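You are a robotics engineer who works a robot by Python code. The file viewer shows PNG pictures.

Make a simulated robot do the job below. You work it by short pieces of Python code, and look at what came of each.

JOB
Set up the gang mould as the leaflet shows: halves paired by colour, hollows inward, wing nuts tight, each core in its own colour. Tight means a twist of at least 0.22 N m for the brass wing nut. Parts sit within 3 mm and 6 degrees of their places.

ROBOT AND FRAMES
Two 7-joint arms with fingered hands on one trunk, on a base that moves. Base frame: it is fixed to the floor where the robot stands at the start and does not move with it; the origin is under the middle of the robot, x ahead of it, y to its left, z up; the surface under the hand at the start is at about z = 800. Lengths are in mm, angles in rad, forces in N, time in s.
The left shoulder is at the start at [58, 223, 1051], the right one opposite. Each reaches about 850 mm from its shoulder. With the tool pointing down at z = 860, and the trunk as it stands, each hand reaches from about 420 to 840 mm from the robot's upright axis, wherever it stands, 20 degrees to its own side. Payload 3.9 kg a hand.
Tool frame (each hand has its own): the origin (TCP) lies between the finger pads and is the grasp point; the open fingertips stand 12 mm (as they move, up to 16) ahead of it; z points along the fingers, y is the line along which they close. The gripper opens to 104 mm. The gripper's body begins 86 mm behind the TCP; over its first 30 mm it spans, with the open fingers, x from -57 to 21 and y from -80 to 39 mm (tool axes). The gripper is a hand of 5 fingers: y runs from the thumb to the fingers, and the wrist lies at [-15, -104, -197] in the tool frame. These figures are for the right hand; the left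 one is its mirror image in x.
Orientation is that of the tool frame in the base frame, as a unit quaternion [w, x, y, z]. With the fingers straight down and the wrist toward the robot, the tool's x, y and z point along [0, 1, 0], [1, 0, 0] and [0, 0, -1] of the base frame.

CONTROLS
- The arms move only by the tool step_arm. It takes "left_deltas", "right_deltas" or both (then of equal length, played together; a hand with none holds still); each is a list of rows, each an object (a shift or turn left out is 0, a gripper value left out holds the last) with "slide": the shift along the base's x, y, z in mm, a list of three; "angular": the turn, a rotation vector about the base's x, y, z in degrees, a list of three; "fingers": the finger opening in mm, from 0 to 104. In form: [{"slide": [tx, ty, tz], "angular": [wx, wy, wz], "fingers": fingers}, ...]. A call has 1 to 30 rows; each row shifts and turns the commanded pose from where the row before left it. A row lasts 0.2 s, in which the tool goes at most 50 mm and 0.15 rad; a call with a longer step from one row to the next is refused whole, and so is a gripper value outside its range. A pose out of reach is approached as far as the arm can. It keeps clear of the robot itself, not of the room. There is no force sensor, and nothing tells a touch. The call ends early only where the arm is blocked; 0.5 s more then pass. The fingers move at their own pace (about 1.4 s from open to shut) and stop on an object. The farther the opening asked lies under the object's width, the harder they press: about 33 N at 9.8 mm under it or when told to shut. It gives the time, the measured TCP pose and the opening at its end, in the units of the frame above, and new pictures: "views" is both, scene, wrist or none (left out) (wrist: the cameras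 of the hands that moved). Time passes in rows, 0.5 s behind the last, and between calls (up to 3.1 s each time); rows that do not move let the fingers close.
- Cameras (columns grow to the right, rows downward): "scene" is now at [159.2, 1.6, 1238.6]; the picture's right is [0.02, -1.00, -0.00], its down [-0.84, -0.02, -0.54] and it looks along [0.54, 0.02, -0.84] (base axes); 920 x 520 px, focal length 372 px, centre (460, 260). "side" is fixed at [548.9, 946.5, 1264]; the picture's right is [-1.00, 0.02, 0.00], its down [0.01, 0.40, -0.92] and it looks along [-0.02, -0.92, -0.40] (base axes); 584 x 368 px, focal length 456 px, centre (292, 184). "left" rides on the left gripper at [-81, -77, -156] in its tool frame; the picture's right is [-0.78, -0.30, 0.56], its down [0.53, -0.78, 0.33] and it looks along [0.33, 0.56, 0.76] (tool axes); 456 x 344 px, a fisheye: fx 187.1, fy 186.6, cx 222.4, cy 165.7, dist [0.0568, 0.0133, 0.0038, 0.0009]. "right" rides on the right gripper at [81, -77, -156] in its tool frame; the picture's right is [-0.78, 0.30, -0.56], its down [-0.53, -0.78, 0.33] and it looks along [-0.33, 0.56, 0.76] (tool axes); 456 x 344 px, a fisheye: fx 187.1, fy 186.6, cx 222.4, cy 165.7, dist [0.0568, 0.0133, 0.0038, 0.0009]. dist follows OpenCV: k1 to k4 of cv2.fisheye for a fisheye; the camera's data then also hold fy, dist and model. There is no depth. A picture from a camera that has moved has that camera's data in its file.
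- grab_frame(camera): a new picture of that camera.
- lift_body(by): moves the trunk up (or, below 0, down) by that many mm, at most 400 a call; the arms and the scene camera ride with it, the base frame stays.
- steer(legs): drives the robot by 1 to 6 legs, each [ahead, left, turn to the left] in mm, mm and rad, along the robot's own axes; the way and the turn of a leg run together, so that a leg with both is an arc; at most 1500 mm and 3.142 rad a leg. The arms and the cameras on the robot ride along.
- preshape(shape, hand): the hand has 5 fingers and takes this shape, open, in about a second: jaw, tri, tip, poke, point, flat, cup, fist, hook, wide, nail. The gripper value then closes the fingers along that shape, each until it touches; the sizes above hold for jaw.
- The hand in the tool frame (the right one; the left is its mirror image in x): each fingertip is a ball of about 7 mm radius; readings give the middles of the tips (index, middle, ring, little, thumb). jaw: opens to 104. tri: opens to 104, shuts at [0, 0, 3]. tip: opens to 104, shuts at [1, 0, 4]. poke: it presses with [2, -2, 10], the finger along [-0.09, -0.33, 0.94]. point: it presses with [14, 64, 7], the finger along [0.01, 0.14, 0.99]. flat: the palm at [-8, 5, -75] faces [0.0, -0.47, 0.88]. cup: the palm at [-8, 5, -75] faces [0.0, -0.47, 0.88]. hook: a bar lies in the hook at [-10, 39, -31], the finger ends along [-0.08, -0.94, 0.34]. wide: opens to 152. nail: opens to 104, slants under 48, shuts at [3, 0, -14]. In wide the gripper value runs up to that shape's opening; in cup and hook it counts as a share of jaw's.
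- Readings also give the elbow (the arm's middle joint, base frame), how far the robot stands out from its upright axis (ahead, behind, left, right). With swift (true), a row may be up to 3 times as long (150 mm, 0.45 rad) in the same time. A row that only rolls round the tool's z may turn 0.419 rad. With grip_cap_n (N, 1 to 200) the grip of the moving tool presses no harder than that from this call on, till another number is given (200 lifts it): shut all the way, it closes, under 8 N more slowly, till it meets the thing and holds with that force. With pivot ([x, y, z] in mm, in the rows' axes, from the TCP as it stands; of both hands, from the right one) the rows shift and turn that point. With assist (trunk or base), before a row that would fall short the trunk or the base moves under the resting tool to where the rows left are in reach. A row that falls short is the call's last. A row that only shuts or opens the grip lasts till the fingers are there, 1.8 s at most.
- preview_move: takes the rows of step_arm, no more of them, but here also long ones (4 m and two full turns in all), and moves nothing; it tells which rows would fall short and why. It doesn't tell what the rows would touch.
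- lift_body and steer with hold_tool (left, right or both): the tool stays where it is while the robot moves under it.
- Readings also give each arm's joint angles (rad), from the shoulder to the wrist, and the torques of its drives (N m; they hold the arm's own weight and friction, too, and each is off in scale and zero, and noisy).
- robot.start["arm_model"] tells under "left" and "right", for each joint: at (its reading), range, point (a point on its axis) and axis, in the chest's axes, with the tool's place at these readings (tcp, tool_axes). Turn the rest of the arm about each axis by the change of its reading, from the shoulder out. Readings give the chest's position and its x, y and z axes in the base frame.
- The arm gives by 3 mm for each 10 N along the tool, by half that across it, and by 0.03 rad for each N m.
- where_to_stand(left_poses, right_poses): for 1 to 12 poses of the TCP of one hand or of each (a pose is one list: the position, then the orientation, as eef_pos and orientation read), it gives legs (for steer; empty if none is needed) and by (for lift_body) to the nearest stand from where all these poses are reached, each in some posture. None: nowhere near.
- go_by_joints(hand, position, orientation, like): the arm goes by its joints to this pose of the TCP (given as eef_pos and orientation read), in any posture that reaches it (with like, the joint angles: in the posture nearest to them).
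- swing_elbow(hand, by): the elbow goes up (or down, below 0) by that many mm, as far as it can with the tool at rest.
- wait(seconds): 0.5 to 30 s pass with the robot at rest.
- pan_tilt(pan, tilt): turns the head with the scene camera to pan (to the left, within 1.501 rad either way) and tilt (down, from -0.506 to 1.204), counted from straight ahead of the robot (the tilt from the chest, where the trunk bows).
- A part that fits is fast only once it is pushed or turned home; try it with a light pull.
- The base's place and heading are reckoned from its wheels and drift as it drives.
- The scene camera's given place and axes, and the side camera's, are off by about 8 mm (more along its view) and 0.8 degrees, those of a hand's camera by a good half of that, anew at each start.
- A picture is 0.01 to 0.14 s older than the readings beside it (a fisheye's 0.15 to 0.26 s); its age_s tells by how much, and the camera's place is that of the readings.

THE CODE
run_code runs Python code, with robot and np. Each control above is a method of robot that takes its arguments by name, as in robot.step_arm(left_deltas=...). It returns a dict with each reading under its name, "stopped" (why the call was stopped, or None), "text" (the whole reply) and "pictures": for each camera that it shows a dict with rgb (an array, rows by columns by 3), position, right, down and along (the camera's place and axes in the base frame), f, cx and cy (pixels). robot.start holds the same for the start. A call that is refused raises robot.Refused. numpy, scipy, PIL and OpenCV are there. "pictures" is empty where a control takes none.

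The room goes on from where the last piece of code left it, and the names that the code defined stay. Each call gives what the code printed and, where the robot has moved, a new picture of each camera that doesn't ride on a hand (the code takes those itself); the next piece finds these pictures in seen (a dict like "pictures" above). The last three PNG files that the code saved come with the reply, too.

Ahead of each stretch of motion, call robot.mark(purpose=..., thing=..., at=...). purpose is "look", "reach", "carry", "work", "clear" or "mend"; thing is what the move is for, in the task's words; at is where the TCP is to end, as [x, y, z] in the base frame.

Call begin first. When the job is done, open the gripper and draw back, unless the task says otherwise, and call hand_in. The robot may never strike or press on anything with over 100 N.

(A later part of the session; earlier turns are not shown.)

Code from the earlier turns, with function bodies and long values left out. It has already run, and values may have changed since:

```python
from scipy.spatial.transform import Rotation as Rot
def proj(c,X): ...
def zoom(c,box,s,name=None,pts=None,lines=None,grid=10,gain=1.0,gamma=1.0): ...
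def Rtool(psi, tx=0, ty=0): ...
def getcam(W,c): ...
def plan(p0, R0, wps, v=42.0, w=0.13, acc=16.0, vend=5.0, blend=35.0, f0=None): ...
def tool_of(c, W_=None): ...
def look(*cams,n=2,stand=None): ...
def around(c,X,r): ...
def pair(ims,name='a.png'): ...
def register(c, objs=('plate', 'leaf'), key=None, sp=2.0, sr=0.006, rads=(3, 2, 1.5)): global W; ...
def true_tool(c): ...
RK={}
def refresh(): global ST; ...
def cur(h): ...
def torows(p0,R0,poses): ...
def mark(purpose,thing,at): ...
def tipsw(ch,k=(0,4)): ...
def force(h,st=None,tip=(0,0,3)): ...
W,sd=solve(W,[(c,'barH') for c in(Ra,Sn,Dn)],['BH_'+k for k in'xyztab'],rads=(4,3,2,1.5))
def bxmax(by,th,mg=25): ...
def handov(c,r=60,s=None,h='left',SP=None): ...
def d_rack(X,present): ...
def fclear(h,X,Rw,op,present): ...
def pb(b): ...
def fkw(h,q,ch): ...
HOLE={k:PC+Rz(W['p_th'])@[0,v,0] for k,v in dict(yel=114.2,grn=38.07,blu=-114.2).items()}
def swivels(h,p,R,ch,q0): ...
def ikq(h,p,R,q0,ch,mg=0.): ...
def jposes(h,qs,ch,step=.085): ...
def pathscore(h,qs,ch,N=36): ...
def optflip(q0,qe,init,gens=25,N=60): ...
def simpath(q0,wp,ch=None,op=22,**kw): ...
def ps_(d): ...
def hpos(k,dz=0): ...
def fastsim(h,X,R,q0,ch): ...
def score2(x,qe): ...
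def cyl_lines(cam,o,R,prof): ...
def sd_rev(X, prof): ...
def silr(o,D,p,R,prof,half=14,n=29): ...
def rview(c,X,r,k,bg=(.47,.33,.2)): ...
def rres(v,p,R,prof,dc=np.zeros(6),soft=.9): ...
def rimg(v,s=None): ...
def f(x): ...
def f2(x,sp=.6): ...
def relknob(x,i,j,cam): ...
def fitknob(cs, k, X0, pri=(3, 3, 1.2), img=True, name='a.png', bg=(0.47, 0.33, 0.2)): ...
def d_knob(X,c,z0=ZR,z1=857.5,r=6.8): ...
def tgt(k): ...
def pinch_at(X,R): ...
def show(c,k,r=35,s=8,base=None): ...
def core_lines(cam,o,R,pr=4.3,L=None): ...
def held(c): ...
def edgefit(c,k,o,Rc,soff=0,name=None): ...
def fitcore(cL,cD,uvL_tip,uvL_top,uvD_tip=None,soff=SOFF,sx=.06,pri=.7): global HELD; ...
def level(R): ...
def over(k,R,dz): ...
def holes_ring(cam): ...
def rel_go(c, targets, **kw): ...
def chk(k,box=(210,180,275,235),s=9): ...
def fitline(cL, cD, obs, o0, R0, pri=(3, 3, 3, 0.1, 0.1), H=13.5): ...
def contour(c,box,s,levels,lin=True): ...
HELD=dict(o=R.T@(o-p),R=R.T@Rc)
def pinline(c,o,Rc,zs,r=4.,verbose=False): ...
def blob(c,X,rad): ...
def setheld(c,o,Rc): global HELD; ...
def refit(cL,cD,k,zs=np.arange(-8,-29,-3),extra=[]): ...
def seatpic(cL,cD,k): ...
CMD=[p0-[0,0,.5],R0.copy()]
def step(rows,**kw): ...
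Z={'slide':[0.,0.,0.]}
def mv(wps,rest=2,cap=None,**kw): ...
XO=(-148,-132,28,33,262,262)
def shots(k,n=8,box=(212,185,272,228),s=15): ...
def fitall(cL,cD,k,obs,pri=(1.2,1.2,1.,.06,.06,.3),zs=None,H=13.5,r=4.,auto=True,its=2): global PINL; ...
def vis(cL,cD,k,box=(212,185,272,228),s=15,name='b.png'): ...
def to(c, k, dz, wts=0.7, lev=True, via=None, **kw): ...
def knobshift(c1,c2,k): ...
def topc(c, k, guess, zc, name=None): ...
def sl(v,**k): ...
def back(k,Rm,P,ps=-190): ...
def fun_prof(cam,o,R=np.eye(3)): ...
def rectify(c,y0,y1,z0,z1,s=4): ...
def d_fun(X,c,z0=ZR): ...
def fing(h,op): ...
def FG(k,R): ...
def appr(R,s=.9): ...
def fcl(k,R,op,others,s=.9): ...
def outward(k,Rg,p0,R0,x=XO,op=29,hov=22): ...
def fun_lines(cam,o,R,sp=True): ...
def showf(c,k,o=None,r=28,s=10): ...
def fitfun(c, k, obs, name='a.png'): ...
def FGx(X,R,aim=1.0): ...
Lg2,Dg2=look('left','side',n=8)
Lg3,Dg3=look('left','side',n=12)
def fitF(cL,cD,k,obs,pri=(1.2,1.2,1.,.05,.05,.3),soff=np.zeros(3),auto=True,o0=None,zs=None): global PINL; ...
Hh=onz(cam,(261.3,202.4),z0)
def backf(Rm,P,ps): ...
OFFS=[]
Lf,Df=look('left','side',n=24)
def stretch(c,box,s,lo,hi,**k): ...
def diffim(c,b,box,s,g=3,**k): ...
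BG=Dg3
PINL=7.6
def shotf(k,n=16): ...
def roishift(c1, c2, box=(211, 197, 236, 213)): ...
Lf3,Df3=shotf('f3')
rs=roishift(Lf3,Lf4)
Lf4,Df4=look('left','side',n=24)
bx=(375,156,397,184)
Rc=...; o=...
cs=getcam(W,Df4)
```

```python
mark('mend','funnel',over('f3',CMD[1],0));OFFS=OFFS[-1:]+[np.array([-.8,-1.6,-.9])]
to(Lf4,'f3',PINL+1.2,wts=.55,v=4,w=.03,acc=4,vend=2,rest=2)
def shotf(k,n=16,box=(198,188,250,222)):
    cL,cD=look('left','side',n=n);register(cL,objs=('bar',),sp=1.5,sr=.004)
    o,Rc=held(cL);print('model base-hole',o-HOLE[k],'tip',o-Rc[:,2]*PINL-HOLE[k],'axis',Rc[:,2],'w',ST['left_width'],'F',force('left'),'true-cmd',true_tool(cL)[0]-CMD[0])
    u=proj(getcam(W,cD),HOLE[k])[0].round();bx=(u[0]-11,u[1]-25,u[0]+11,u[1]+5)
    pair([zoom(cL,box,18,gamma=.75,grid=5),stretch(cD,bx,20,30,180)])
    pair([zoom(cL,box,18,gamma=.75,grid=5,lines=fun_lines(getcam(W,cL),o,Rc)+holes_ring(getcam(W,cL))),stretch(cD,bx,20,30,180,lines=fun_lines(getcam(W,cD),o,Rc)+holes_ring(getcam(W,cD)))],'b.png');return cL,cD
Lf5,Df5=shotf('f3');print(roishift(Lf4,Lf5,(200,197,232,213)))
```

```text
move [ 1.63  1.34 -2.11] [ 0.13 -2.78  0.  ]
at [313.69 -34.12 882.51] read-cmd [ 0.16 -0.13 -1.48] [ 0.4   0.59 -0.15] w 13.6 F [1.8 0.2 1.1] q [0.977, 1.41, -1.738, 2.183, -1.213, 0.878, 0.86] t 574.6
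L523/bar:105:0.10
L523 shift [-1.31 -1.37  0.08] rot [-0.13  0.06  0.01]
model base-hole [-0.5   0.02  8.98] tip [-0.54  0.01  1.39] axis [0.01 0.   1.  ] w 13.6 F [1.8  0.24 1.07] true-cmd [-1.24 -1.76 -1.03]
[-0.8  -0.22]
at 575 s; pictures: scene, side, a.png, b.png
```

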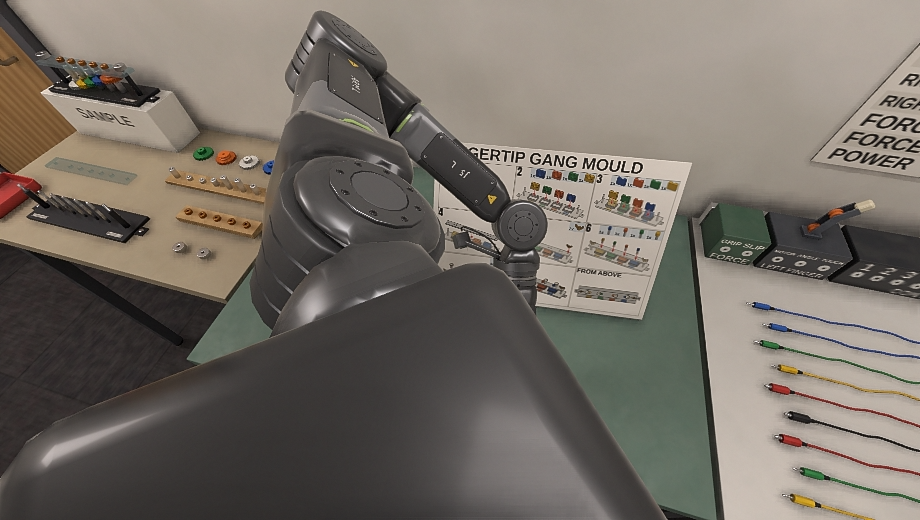

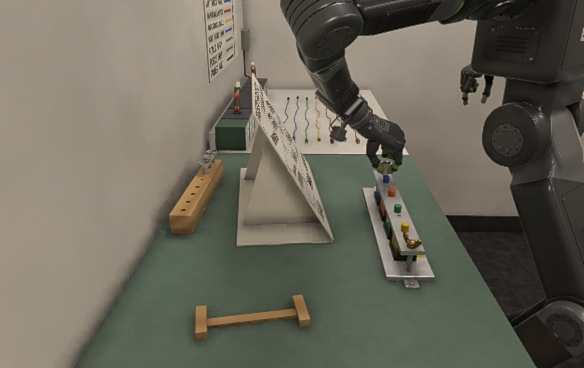

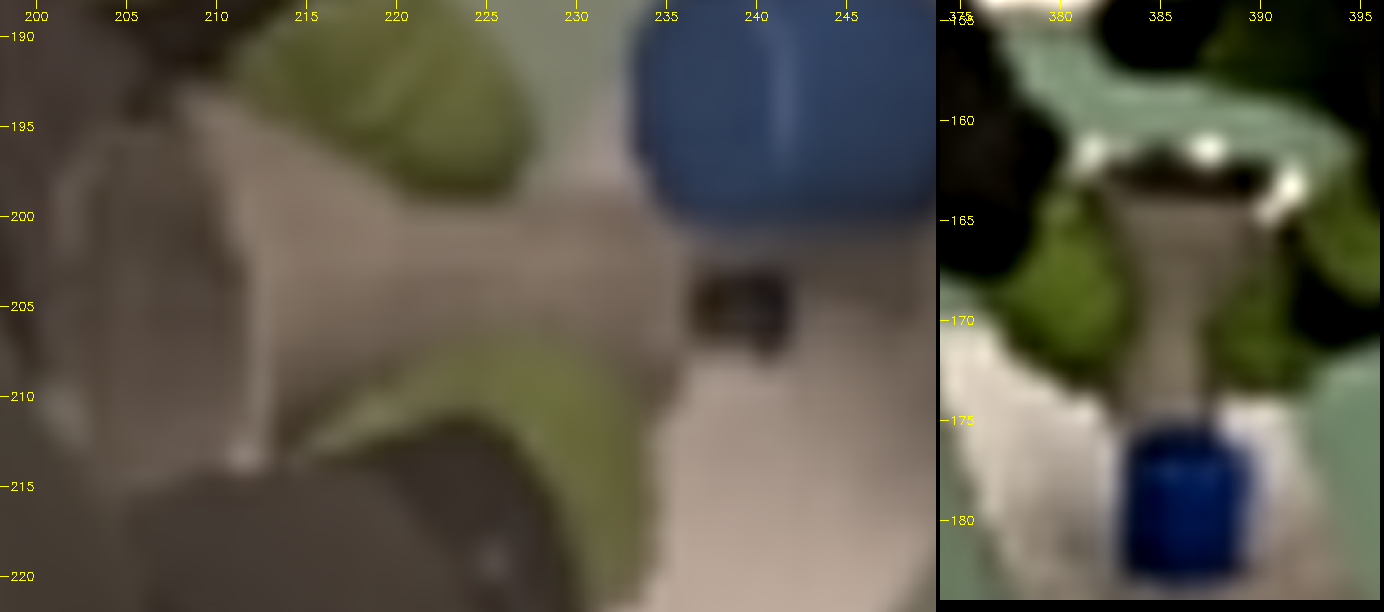

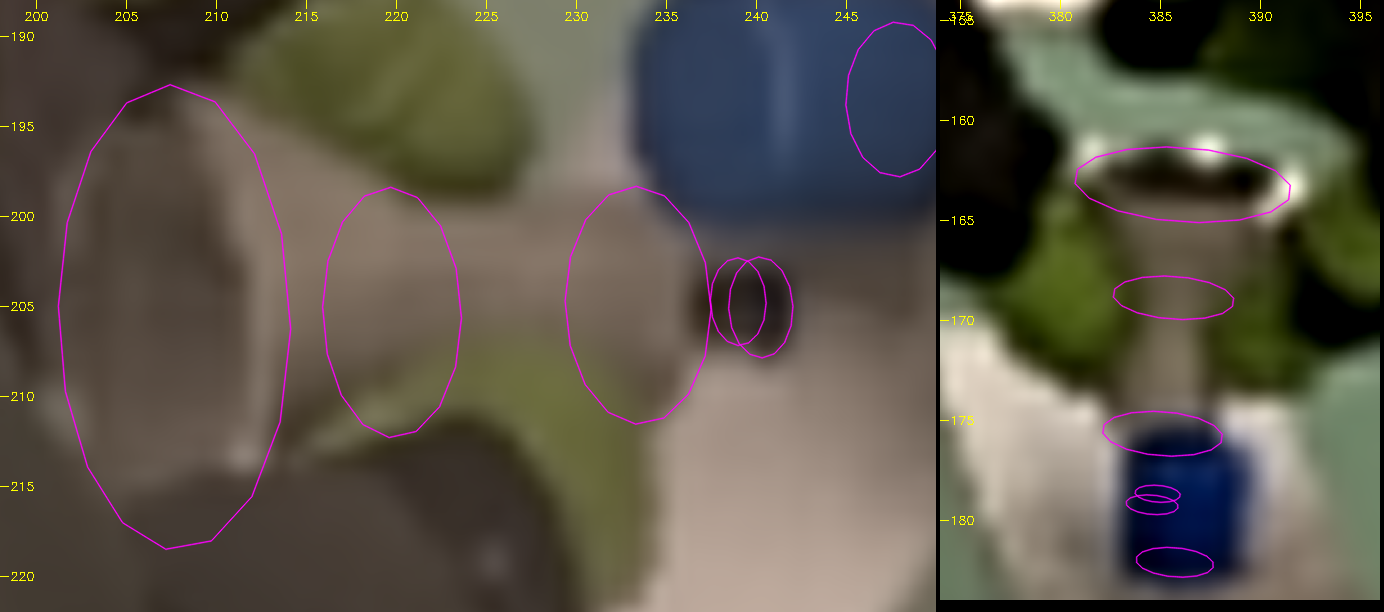

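```python
print(ST['left_fingertips'][0],ST['left_fingertips'][4])
o,Rc=held(Lf5);setheld(Lf5,o+[-.4,-.5,.6],Rc)
step([sl((.8,.5,-1.2)),sl((0,0,-1.7)),sl((0,0,-1.9)),Z,Z])
Lf6,Df6=shotf('f3');print(roishift(Lf5,Lf6,(200,197,232,213)),ST['left_fingertips'][0],ST['left_fingertips'][4])
```

```text
[-1.4, 11.3, 2.5] [-0.6, -10.8, 2.0]
L525/bar:101:0.13
L525 shift [-0.69 -0.6   0.62] rot [-0.12  0.05 -0.03]
model base-hole [-0.47  0.15  4.85] tip [-0.52  0.13 -2.74] axis [0.01 0.   1.  ] w 13.5 F [ 1.55 -0.    0.15] true-cmd [-1.59 -1.63 -0.97]
[-0.29  0.01] [-1.4, 11.3, 2.5] [-0.6, -10.8, 2.0]
at 576 s; pictures: scene, side, a.png, b.png
```

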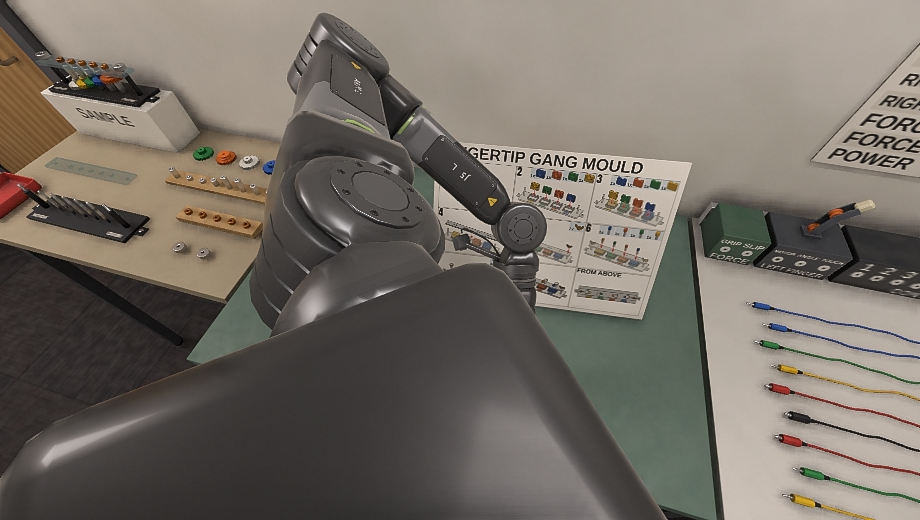

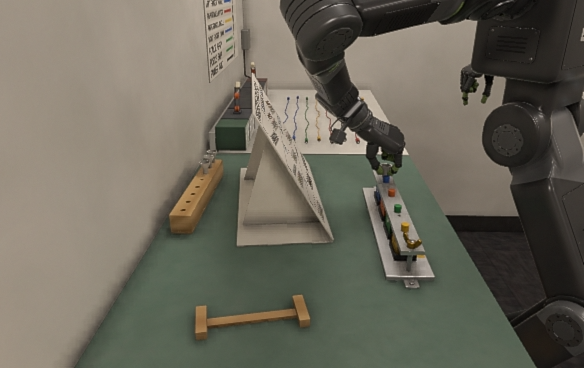

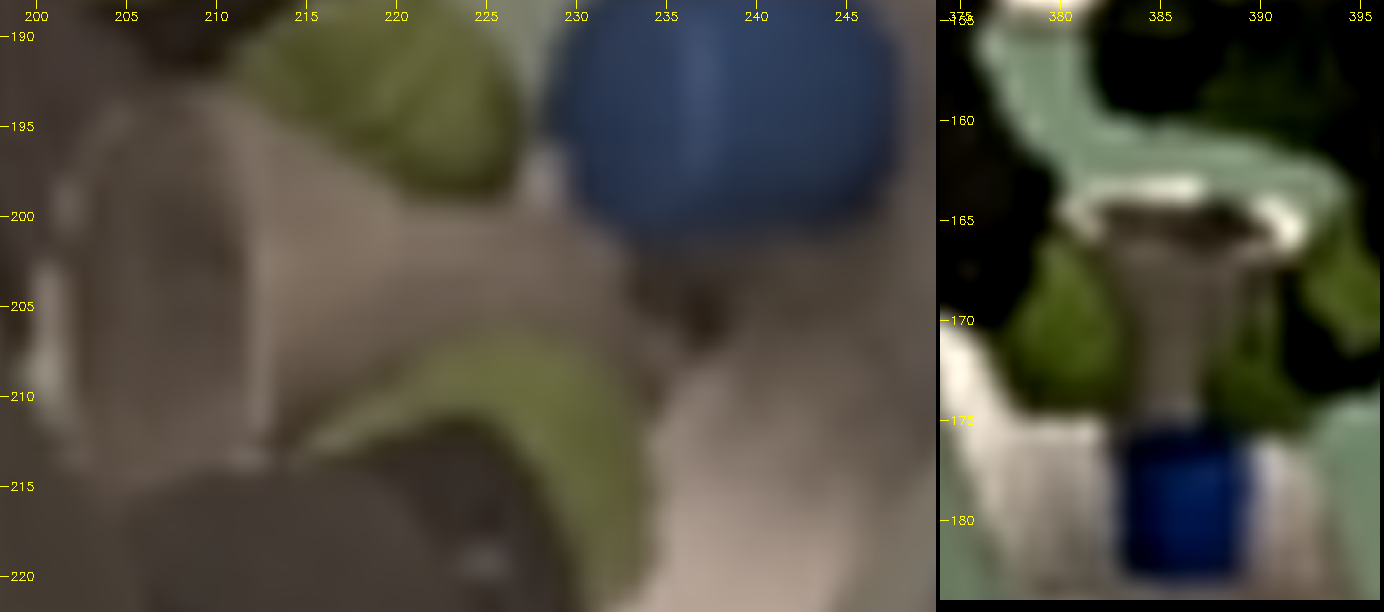

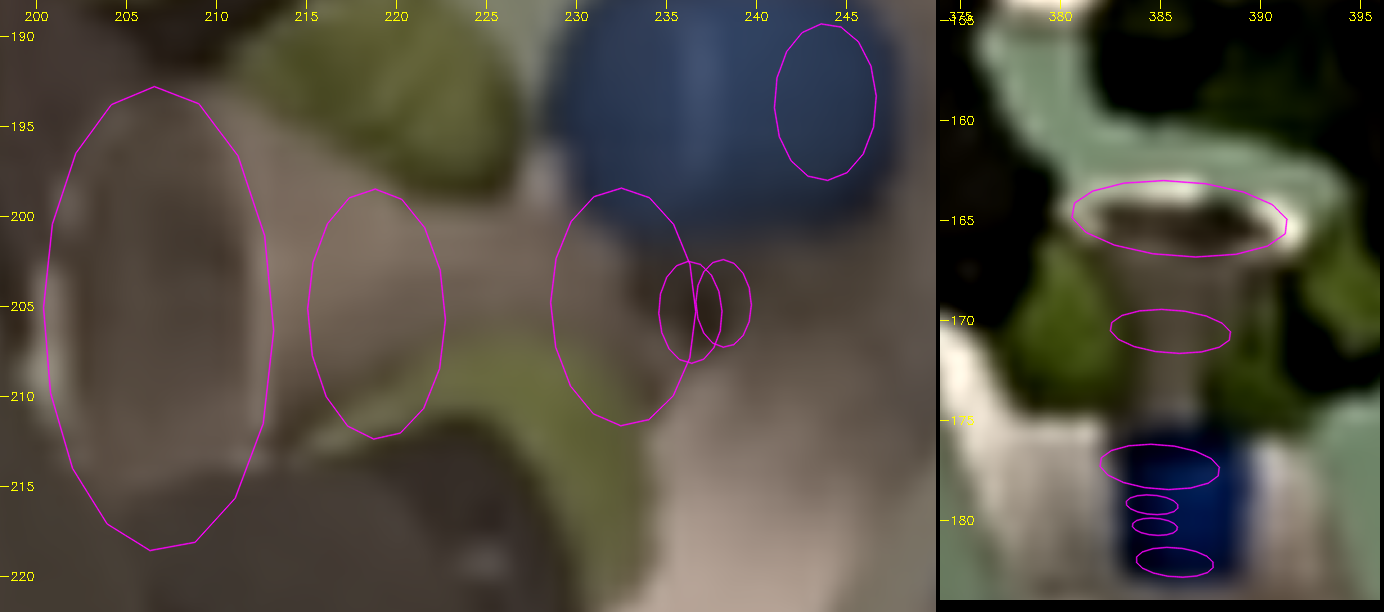

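```python
step([sl((.3,0,-1.8)),sl((0,0,-1.9)),Z])
Lf7,Df7=shotf('f3',8);rs=roishift(Lf6,Lf7,(200,197,228,213));print(rs)
assert abs(rs).max()<1.0
mark('clear','funnel',CMD[0])
step([{'fingers':35.},Z])
Lf8,Df8=look('left','side',n=12);register(Lf8,objs=('bar',),sp=1.5,sr=.004)
def seatf(cL,cD,k):
    bx=around(cL,HOLE[k]+[0,0,15],28);pair([zoom(cL,bx,10,gamma=.8),zoom(cL,bx,10,gamma=.8,lines=fun_lines(getcam(W,cL),HOLE[k],np.eye(3),False))])
    bx=around(cD,HOLE[k]+[0,0,15],16);pair([stretch(cD,bx,16,40,190),stretch(cD,bx,16,40,190,lines=fun_lines(getcam(W,cD),HOLE[k],np.eye(3),False))],'b.png')
seatf(Lf8,Df8,'f3');print(ST['left_width'],force('left'))
```

```text
L527/bar:90:0.12
L527 shift [-0.21 -0.7   2.92] rot [-0.1   0.13  0.01]
model base-hole [-0.66 -0.08  2.25] tip [-0.71 -0.1  -5.34] axis [0.01 0.   1.  ] w 13.6 F [2.31 0.45 1.83] true-cmd [-2.08 -1.85  0.13]
[-0.07  0.01]
L529/bar:79:0.10
L529 shift [-0.19 -0.79  1.33] rot [-0.03  0.06  0.03]
34.1 [1.66 0.11 0.36]
at 578 s; pictures: scene, side, a.png, b.png
```

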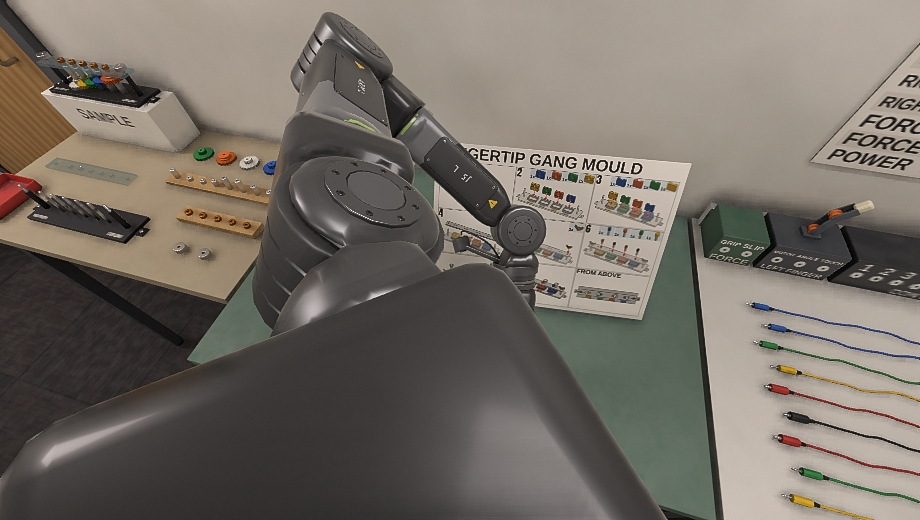

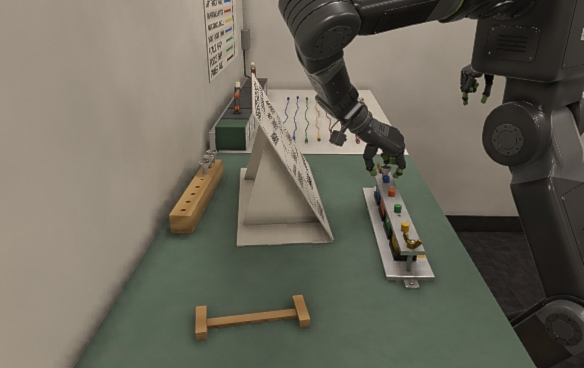

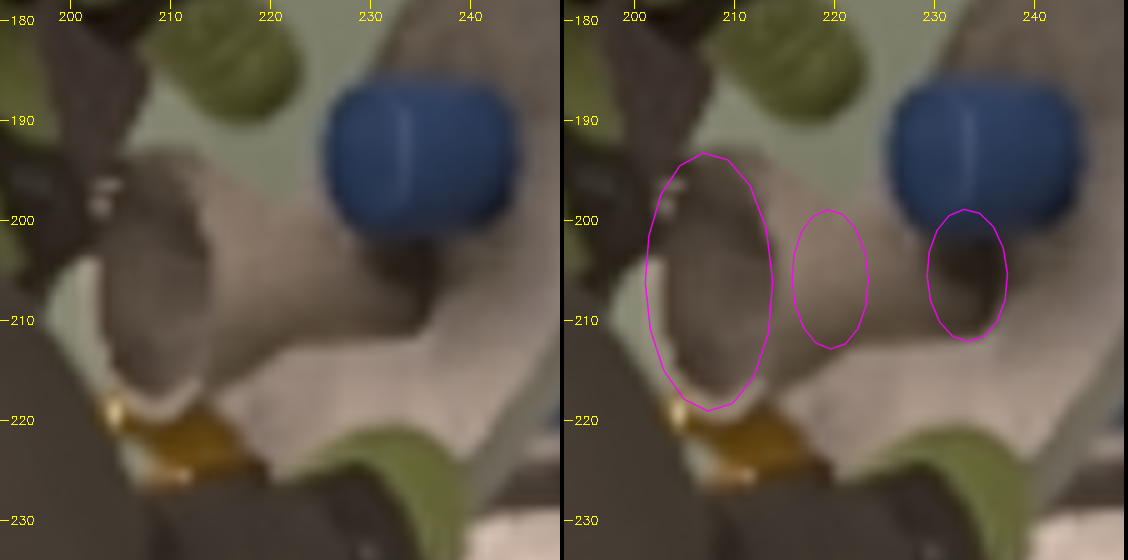

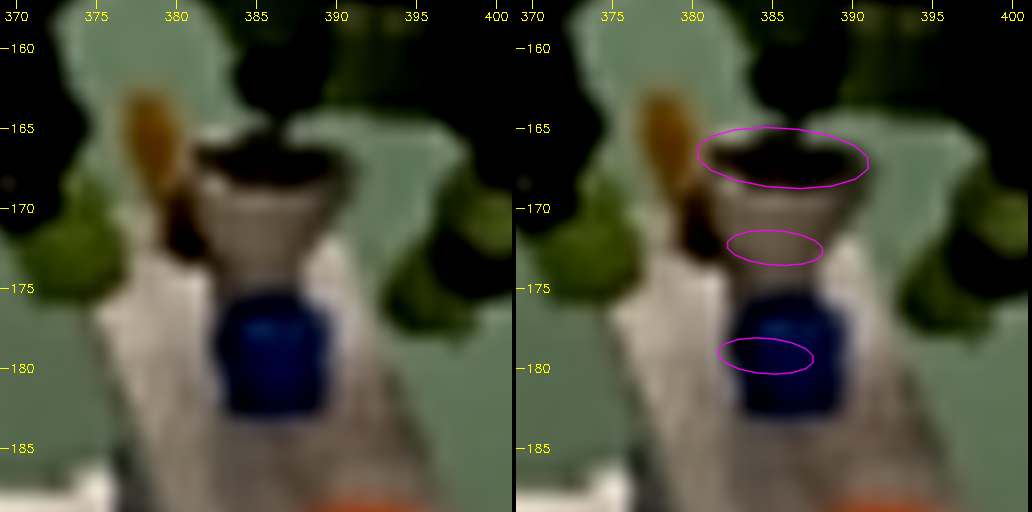

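```python
cm=CMD[0].copy();CMD[0]=tool_of(Lg3)[0]-[-.12,-.56,-.95]
RK['f1'][:2]=(739.5,-119);X1=fitfun(Lg3,'f1',[('line',(238,188.4),.3),('line',(242,188.2),.3),('end',(244.7,188),.4)]);CMD[0]=cm
print('pitch',X1-(Hh[:2]+[.12,.56]))
def outward(X,Rg,p0,R0,x=XO,op=32,hov=15,op0=35):
    Pg=FGx(X,Rg)+[0,0,.7];zt=918;up=-R0[:,2]*.6+[0,0,.4]
    wp=[(p0+up*34,R0,op0),(p0+up*34+[24,14,26],R0,op0),((500,x[4],942),Rtool(x[0],0,x[2]),op),((680,x[5],928),Rtool(x[1],0,x[3]),op),((735,135,zt),Rg,op),(np.r_[Pg[0]-12,Pg[1]+55,zt-10],Rg,op),(Pg+appr(Rg)*(hov+12),Rg,op),(Pg+appr(Rg)*hov,Rg,op)]
    return wp,Pg
q0=np.array(ST['left_joint angles'])
for ps,ty in((-126,28),(-124,26.5),(-122.5,25.5)):
    R_=Rtool(ps,0,ty);wp,Pg=outward(np.array([740,-117.5]),R_,CMD[0],CMD[1]);print(ps,ty,ps_(simpath(q0,wp+[(Pg,R_)],op=32)),fcl('f1',R_,32,['f2']))
```

```text
funnel [ 739.85 -119.45  844.35] tilt [-0.01  0.04] dh 0.0 res [-0.2  0.2  0.   0.1 -0.1 -0.   0.   0. ] in cmd frame [ 739.97 -118.89]
pitch [ -2.34 -41.44]
-126 28 n 30 err 0.0 arm 23 leaf 40 wall 23 self 178 margin 0.22(j3) q [ 1.39  1.08 -2.21  0.91 -0.02  0.77  0.64] [[3.8, 3.3, 3.4, 4.1, 6.1], [5.6, 6.9, 8.6, 11.4, 15.1]]
-124 26.5 n 30 err 0.0 arm 24 leaf 39 wall 23 self 178 margin 0.22(j3) q [ 1.39  1.08 -2.19  0.92 -0.07  0.75  0.71] [[3.8, 3.3, 3.4, 4.1, 6.1], [4.9, 6.2, 7.8, 10.5, 14.3]]
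-122.5 25.5 n 30 err 0.0 arm 24 leaf 38 wall 24 self 178 margin 0.22(j3) q [ 1.39  1.08 -2.17  0.92 -0.1   0.74  0.76] [[3.8, 3.3, 3.4, 4.1, 6.1], [4.5, 5.6, 7.3, 9.9, 13.6]]
at 578 s; pictures: a.png
```

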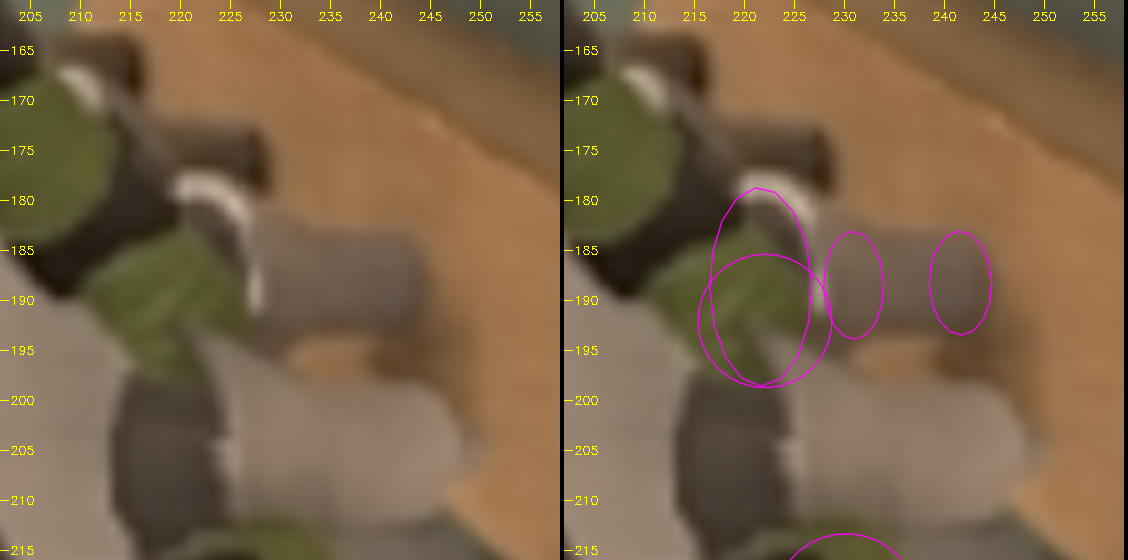

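```python
Rg=Rtool(-126,0,28);RK['f1'][:2]=(740.,-118.6)
wp,Pg=outward(np.array([740.3,-117.7]),Rg,CMD[0],CMD[1],hov=16);d=simpath(q0,wp+[(Pg,Rg)],op=32)
assert d['arm']>17 and d['leaf']>25 and d['wall']>18
mark('reach','funnel',Pg)
mv(wp,f0=35,v=42,acc=13,vend=5,blend=25,rest=2)
Lh,Dh=look('left','side',n=10);pair(showf(Lh,'f1'));seat=around(Dh,HOLE['f3']+[0,0,15],16);pair([zoom(Dh,(185,135,235,185),12,grid=5),stretch(Dh,seat,16,40,190,lines=fun_lines(getcam(W,Dh),HOLE['f3'],np.eye(3),False))],'b.png')
```

```text
at [ 729.28 -111.9   884.8 ] read-cmd [ 0.78 -1.42 -0.38] [-0.54  0.39 -0.23] w 32.1 F [0.3 0.8 0.2] q [1.351, 1.169, -2.037, 1.016, -0.211, 0.747, 0.737] t 585.8
at 586 s; pictures: scene, side, a.png, b.png
```

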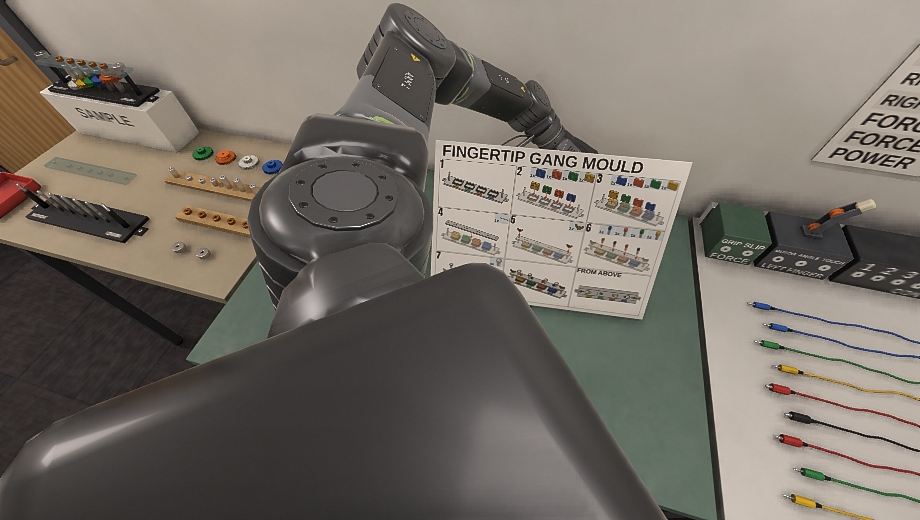

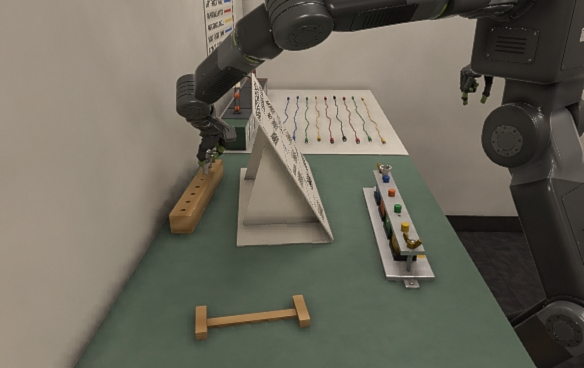

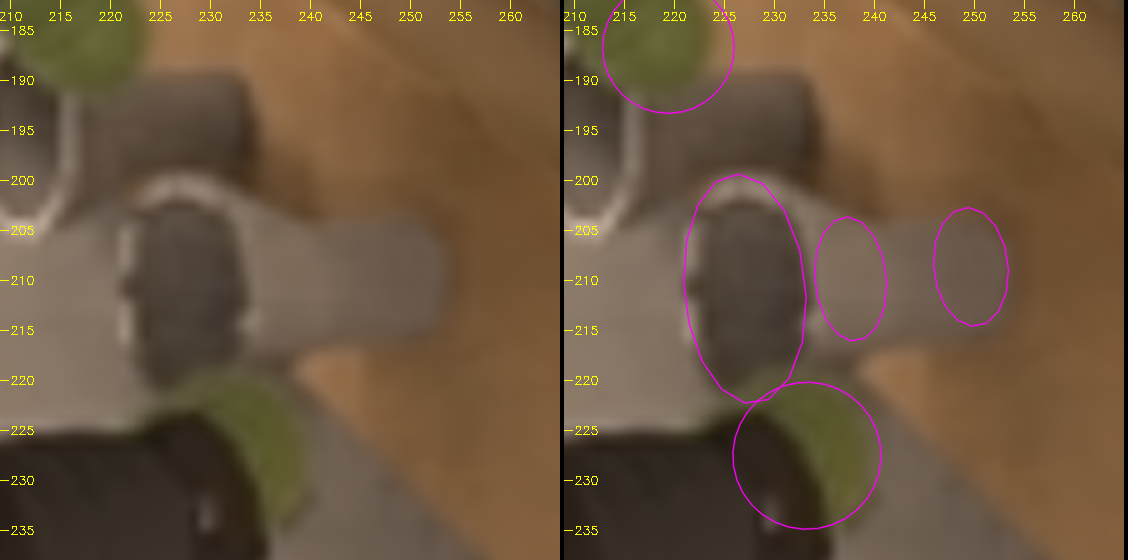

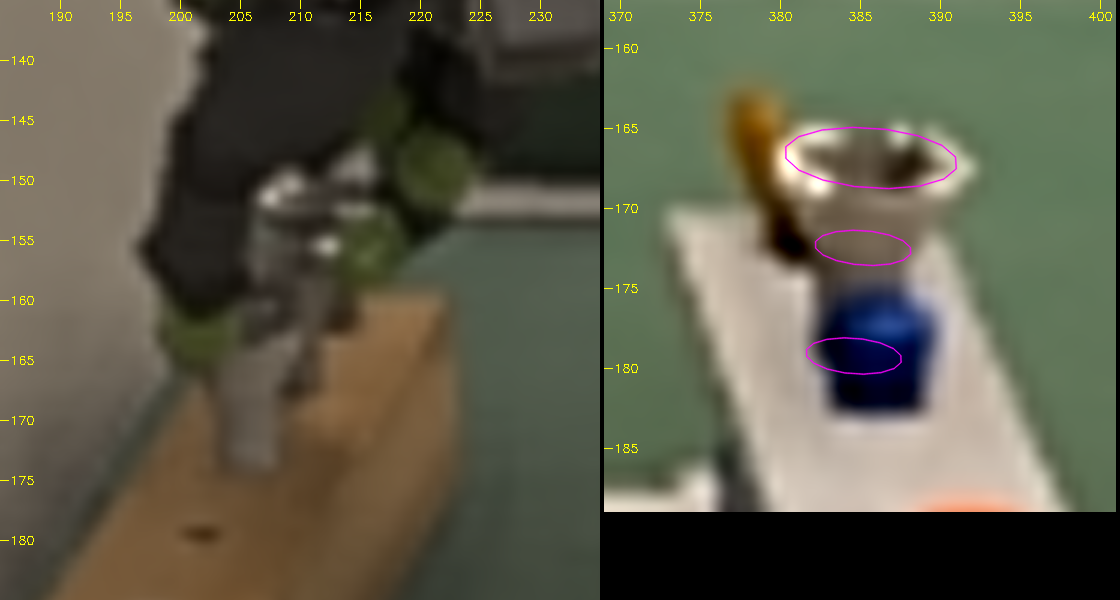

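```python
X=fitfun(Lh,'f1',[('line',(244,210.2),.3),('line',(250,209.8),.3),('end',(253.8,209.7),.4),('rim',(227.4,211.3),.5)],'c.png')
Pg=FGx(X*.7+.3*np.array([740.3,-117.7]),Rg)+[0,0,.7];d=simpath(np.array(ST['left_joint angles']),[(Pg,Rg)],op=32);print(Pg,ps_(d));assert d['arm']>12
mv([(Pg+appr(Rg)*9,Rg,32),(Pg,Rg,32)],f0=32,v=6,acc=5,vend=3,rest=2)
La=look('left',n=8);F=force('left');assert np.linalg.norm(F-[.4,1.1,.5])<2
step([{'fingers':0.},Z],grip_cap_n=8);print(ST['left_width'],force('left'),ST['left_fingertips'][0],ST['left_fingertips'][4])
Lg4,Dg4=look('left','side',n=8);bx=(200,175,255,235);pair([zoom(c,bx,8,gamma=.7,grid=5) for c in(La,Lg4,Lg2)]);zoom(Dg4,(190,145,227,185),20,'b.png',gamma=.8,grid=5);
```

```text
funnel [ 740.33 -116.74  844.92] tilt [ 0.18 -0.5 ] dh -0.4 res [ 0.  -0.5  0.1 -0.2  0.7  0.1  0.5  0.2 -0.6 -0.4] in cmd frame [ 739.55 -115.32]
[ 737.59 -115.81  874.47] n 2 err 0.0 arm 22 leaf 54 wall 23 self 181 margin 0.54(j3) q [ 1.3   1.11 -2.02  0.91 -0.18  0.77  0.71]
at [ 736.88 -117.54  874.53] read-cmd [-0.71 -1.73  0.06] [-0.58  0.36 -0.21] w 32.1 F [0.6 1.1 0.1] q [1.297, 1.114, -2.009, 0.913, -0.169, 0.785, 0.702] t 586.9
17.4 [0.36 1.01 0.31] [-1.5, 14.3, 3.9] [-0.2, -17.1, 3.2]
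at 588 s; pictures: scene, side, c.png, a.png, b.png
```

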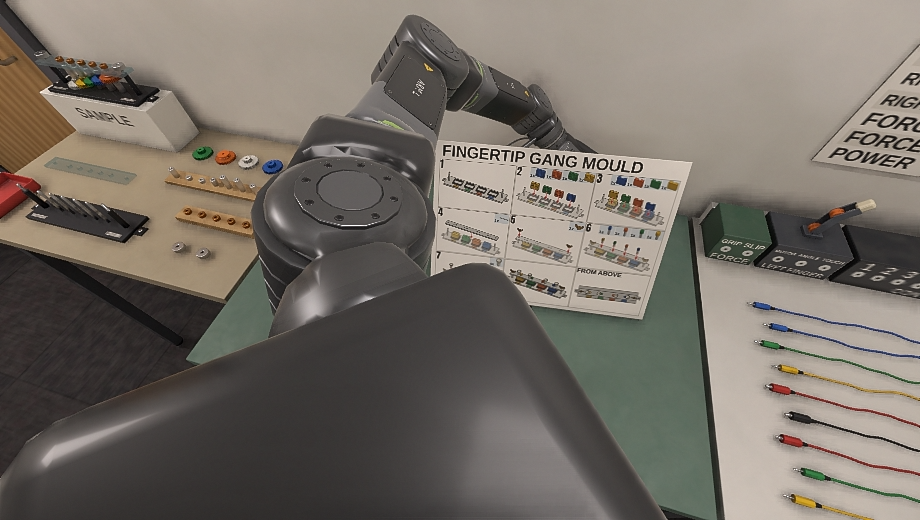

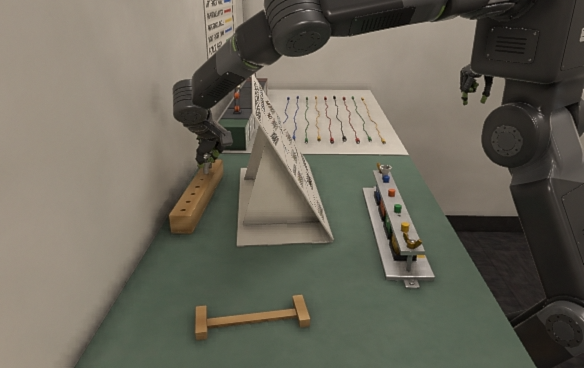

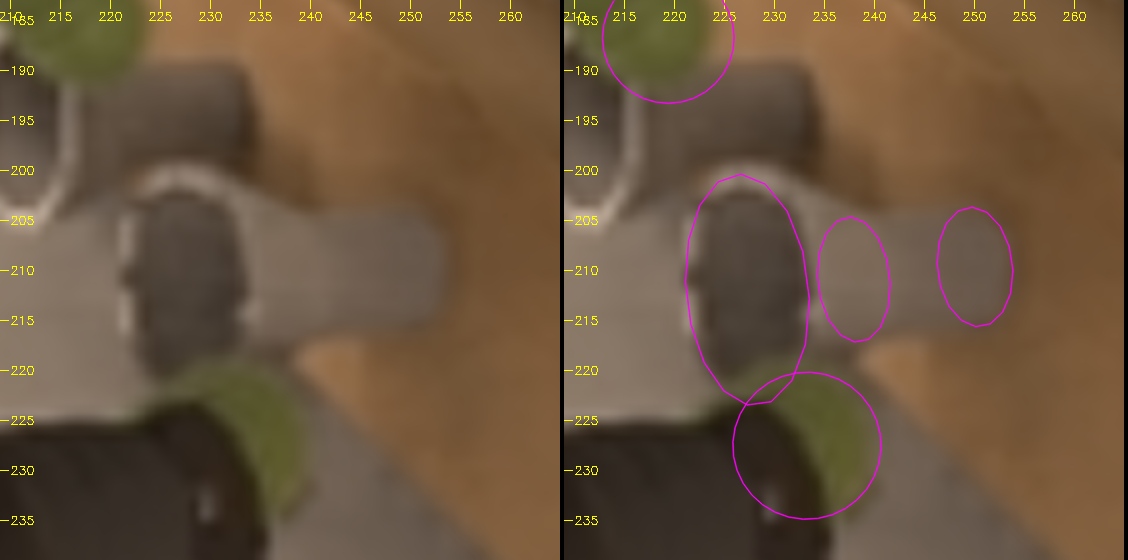

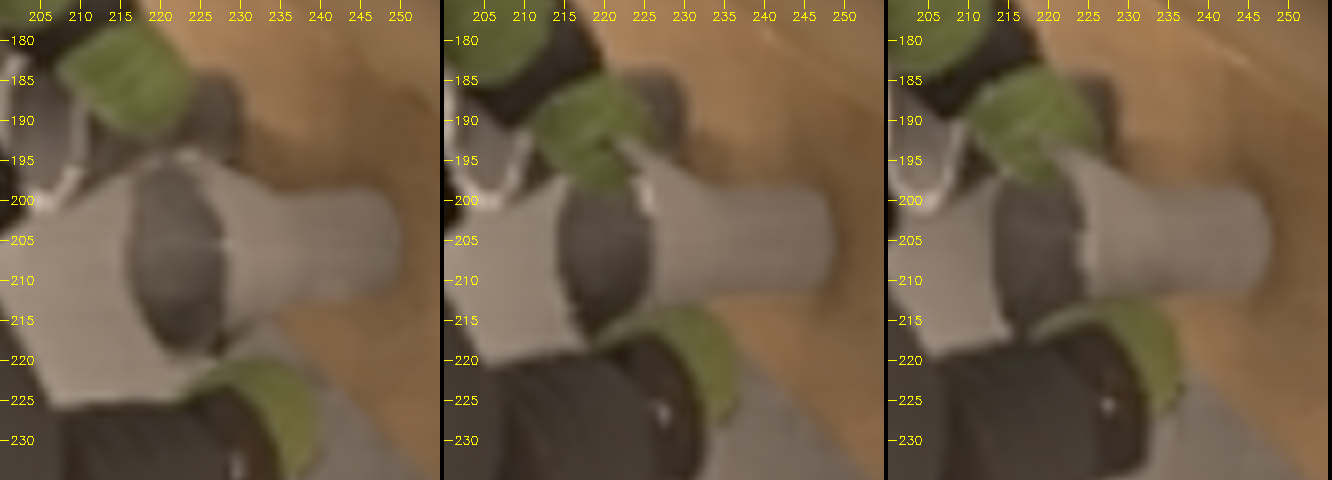

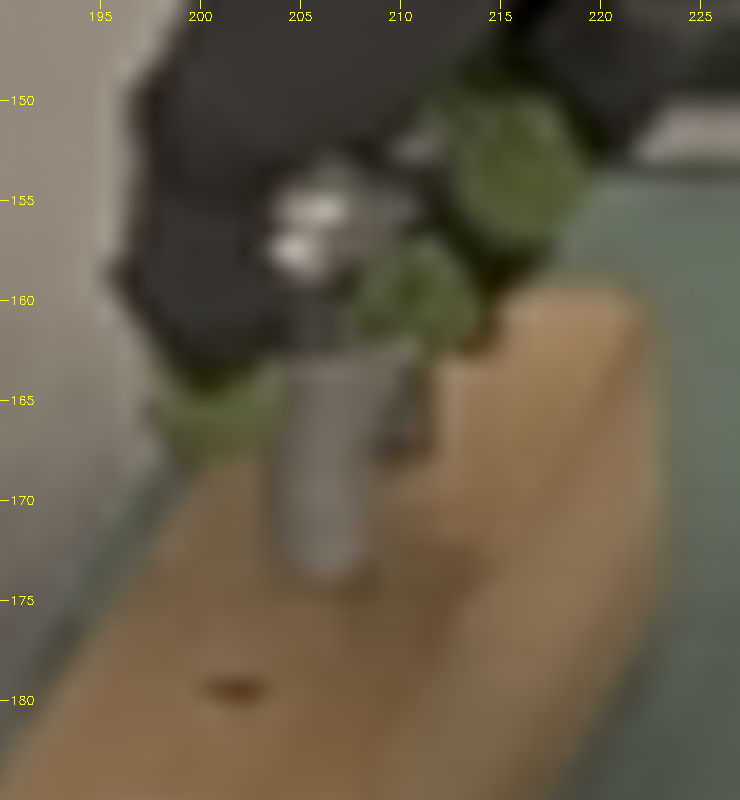

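```python
Rf=Rot.from_rotvec([-.033,0,0]).as_matrix();setheld(Lf,HOLE['f3']+[-.19,-.97,20.12-1.4],Rf);HF=dict(HELD);PINL=7.6
def carryf(k,ps=-197):
    Rm=level(Rtool(ps,0,28));Pm=over(k,Rm,PINL+9)+[.9,1.3,.5];p=CMD[0]+[0,0,9];R=lambda s,ty=26:Rtool(s,0,ty)
    wp=[(p+[0,0,17],CMD[1]),(np.r_[p[0]-2,p[1]+30,910],CMD[1]),((735,135,918),CMD[1]),((680,262,928),R(-124,25)),((490,262,944),R((-124+ps)/2-8)),(Pm+[12,16,20],Rm),(Pm,Rm)]
    d=simpath(np.array(ST['left_joint angles']),wp,op=18);print(ps_(d));assert d['arm']>12 and d['leaf']>25 and d['wall']>17 and d['mg'].min()>.15
    mark('carry','funnel',over(k,Rm,0));OFFS.clear()
    step([sl((0,0,3)),sl((0,0,6))]+torows(p,CMD[1],plan(p,CMD[1],wp,v=40,acc=13,blend=25))+[Z,Z]);print(cur('left')[0]-CMD[0],ST['left_joint angles'])
carryf('f2')
Lf9,Df9=shotf('f2',24,(208,188,262,222))
```

```text
n 28 err 0.0 arm 33 leaf 52 wall 23 self 184 margin 0.27(j4) q [ 1.01  1.66 -1.84  2.24 -1.1   0.95  0.61]
[ 1.22 -2.41 -1.81] [0.958, 1.649, -1.792, 2.232, -1.096, 0.942, 0.602]
L536/bar:161:0.12
L536 shift [-1.59  0.61  0.97] rot [-0.03  0.13 -0.06]
model base-hole [ 0.05 -0.44 16.58] tip [ 0.01 -0.44  8.98] axis [0.01 0.   1.  ] w 16.2 F [2.26 0.7  1.78] true-cmd [-0.71 -1.72 -0.51]
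at 596 s; pictures: scene, side, a.png, b.png
```

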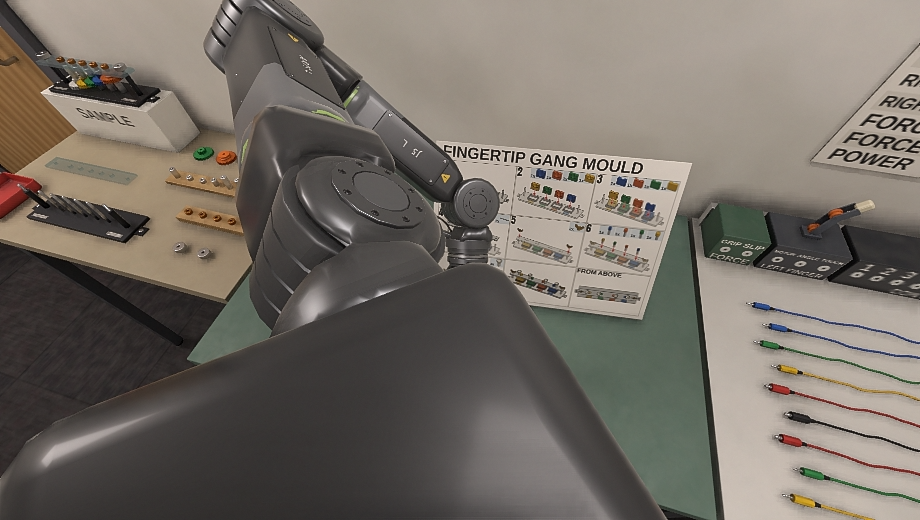

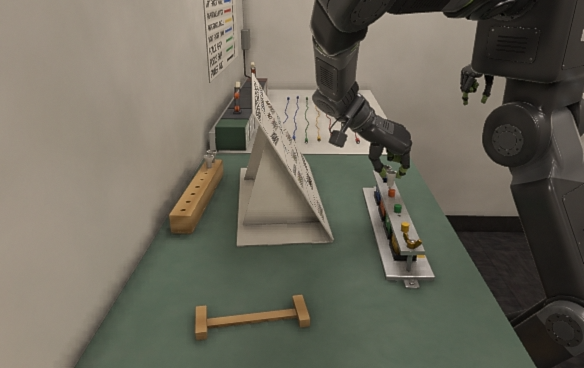

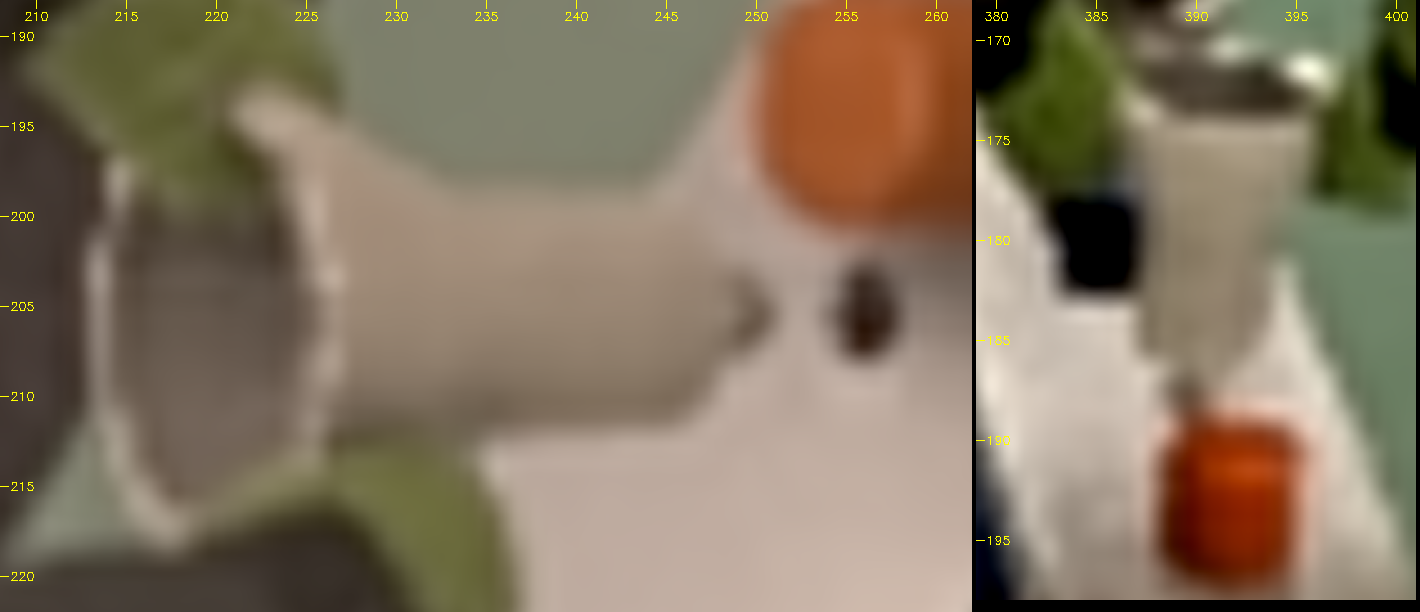

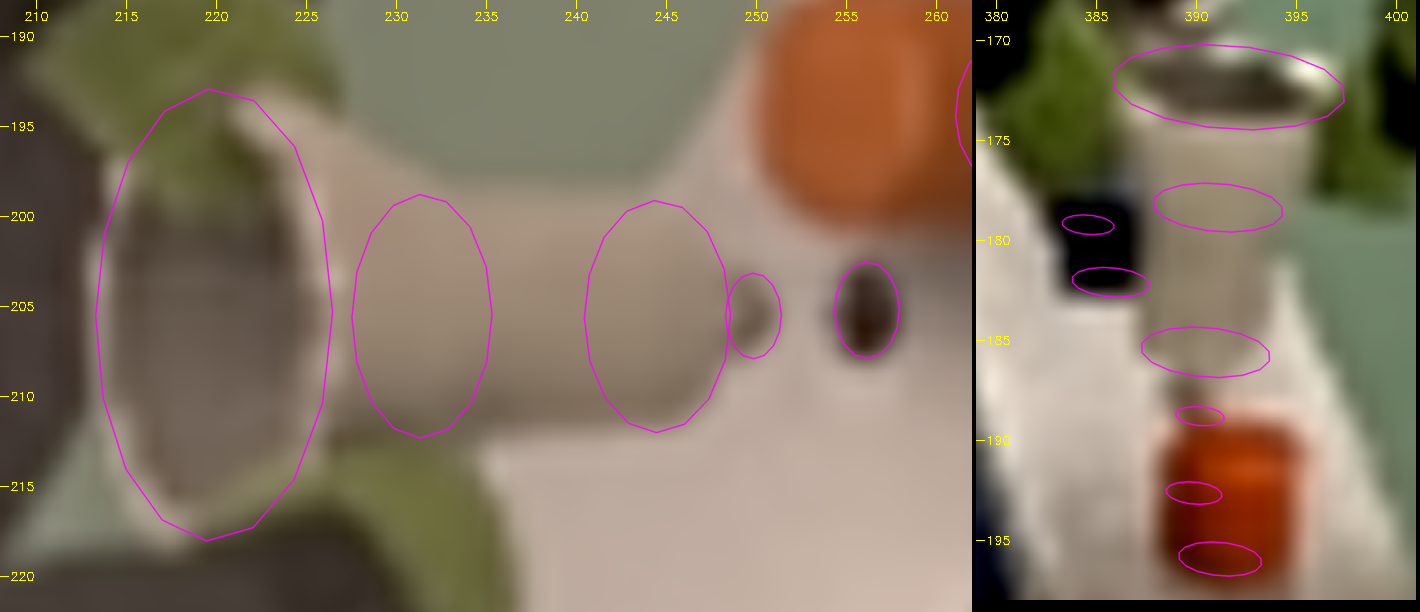

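```python
o,Rc=fitF(Lf9,Df9,'f2',[('L','rim',(219.8,205.6),.4),('L','line',(236,205.2),.25),('L','line',(243,205.0),.25),('L','line',(249.5,205.3),.25),('L','end0',(248.2,205.2),.4),('L','end',(251.0,205.3),.3),('D','line',(390.5,184),.2),('D','line',(389.9,188),.3),('D','rim',(391.6,172.3),.4),('D','end0',(390.4,186.9),.5)],pri=(1.2,1.2,1.2,.04,.04,.3),auto=False)
mark('work','funnel',over('f2',CMD[1],0))
to(Lf9,'f2',PINL+.9,v=6,w=.04,acc=6,vend=2.5,rest=2)
BX=(208,188,262,222);Lf10,Df10=shotf('f2',16,BX);print(roishift(Lf9,Lf10))
```

```text
n 10  res [-0.7 -0.7  0.5  1.1 -0.4  0.7  0.6 -0.6 -1.4 -0.3 -0.2 -0.4] dx [0.56 0.77 0.58] [-0.14  0.63] sd [0.46 0.5  0.44] [0.95 0.88] L 7.5
base [ 0.35  0.27 17.17] axis [0.02 0.   1.  ] tip [0.23 0.25 9.69]
move [-0.76 -0.35 -8.8 ] [ 0.17 -0.93  0.  ]
at [316.4   37.72 893.51] read-cmd [ 0.95 -2.16 -1.33] [ 0.06  0.09 -0.21] w 16.2 F [2.3 0.8 2.2] q [0.944, 1.632, -1.801, 2.227, -1.127, 0.911, 0.616] t 597.1
L538/bar:130:0.13
L538 shift [-0.63 -0.01 -0.34] rot [-0.04  0.02 -0.04]
model base-hole [ 1.   -0.42  7.35] tip [ 1.02 -0.42 -0.14] axis [-0. -0.  1.] w 16.2 F [2.32 0.75 2.18] true-cmd [ 0.21 -2.16 -1.56]
[-0.23 -0.24]
at 597 s; pictures: scene, side, a.png, b.png
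```

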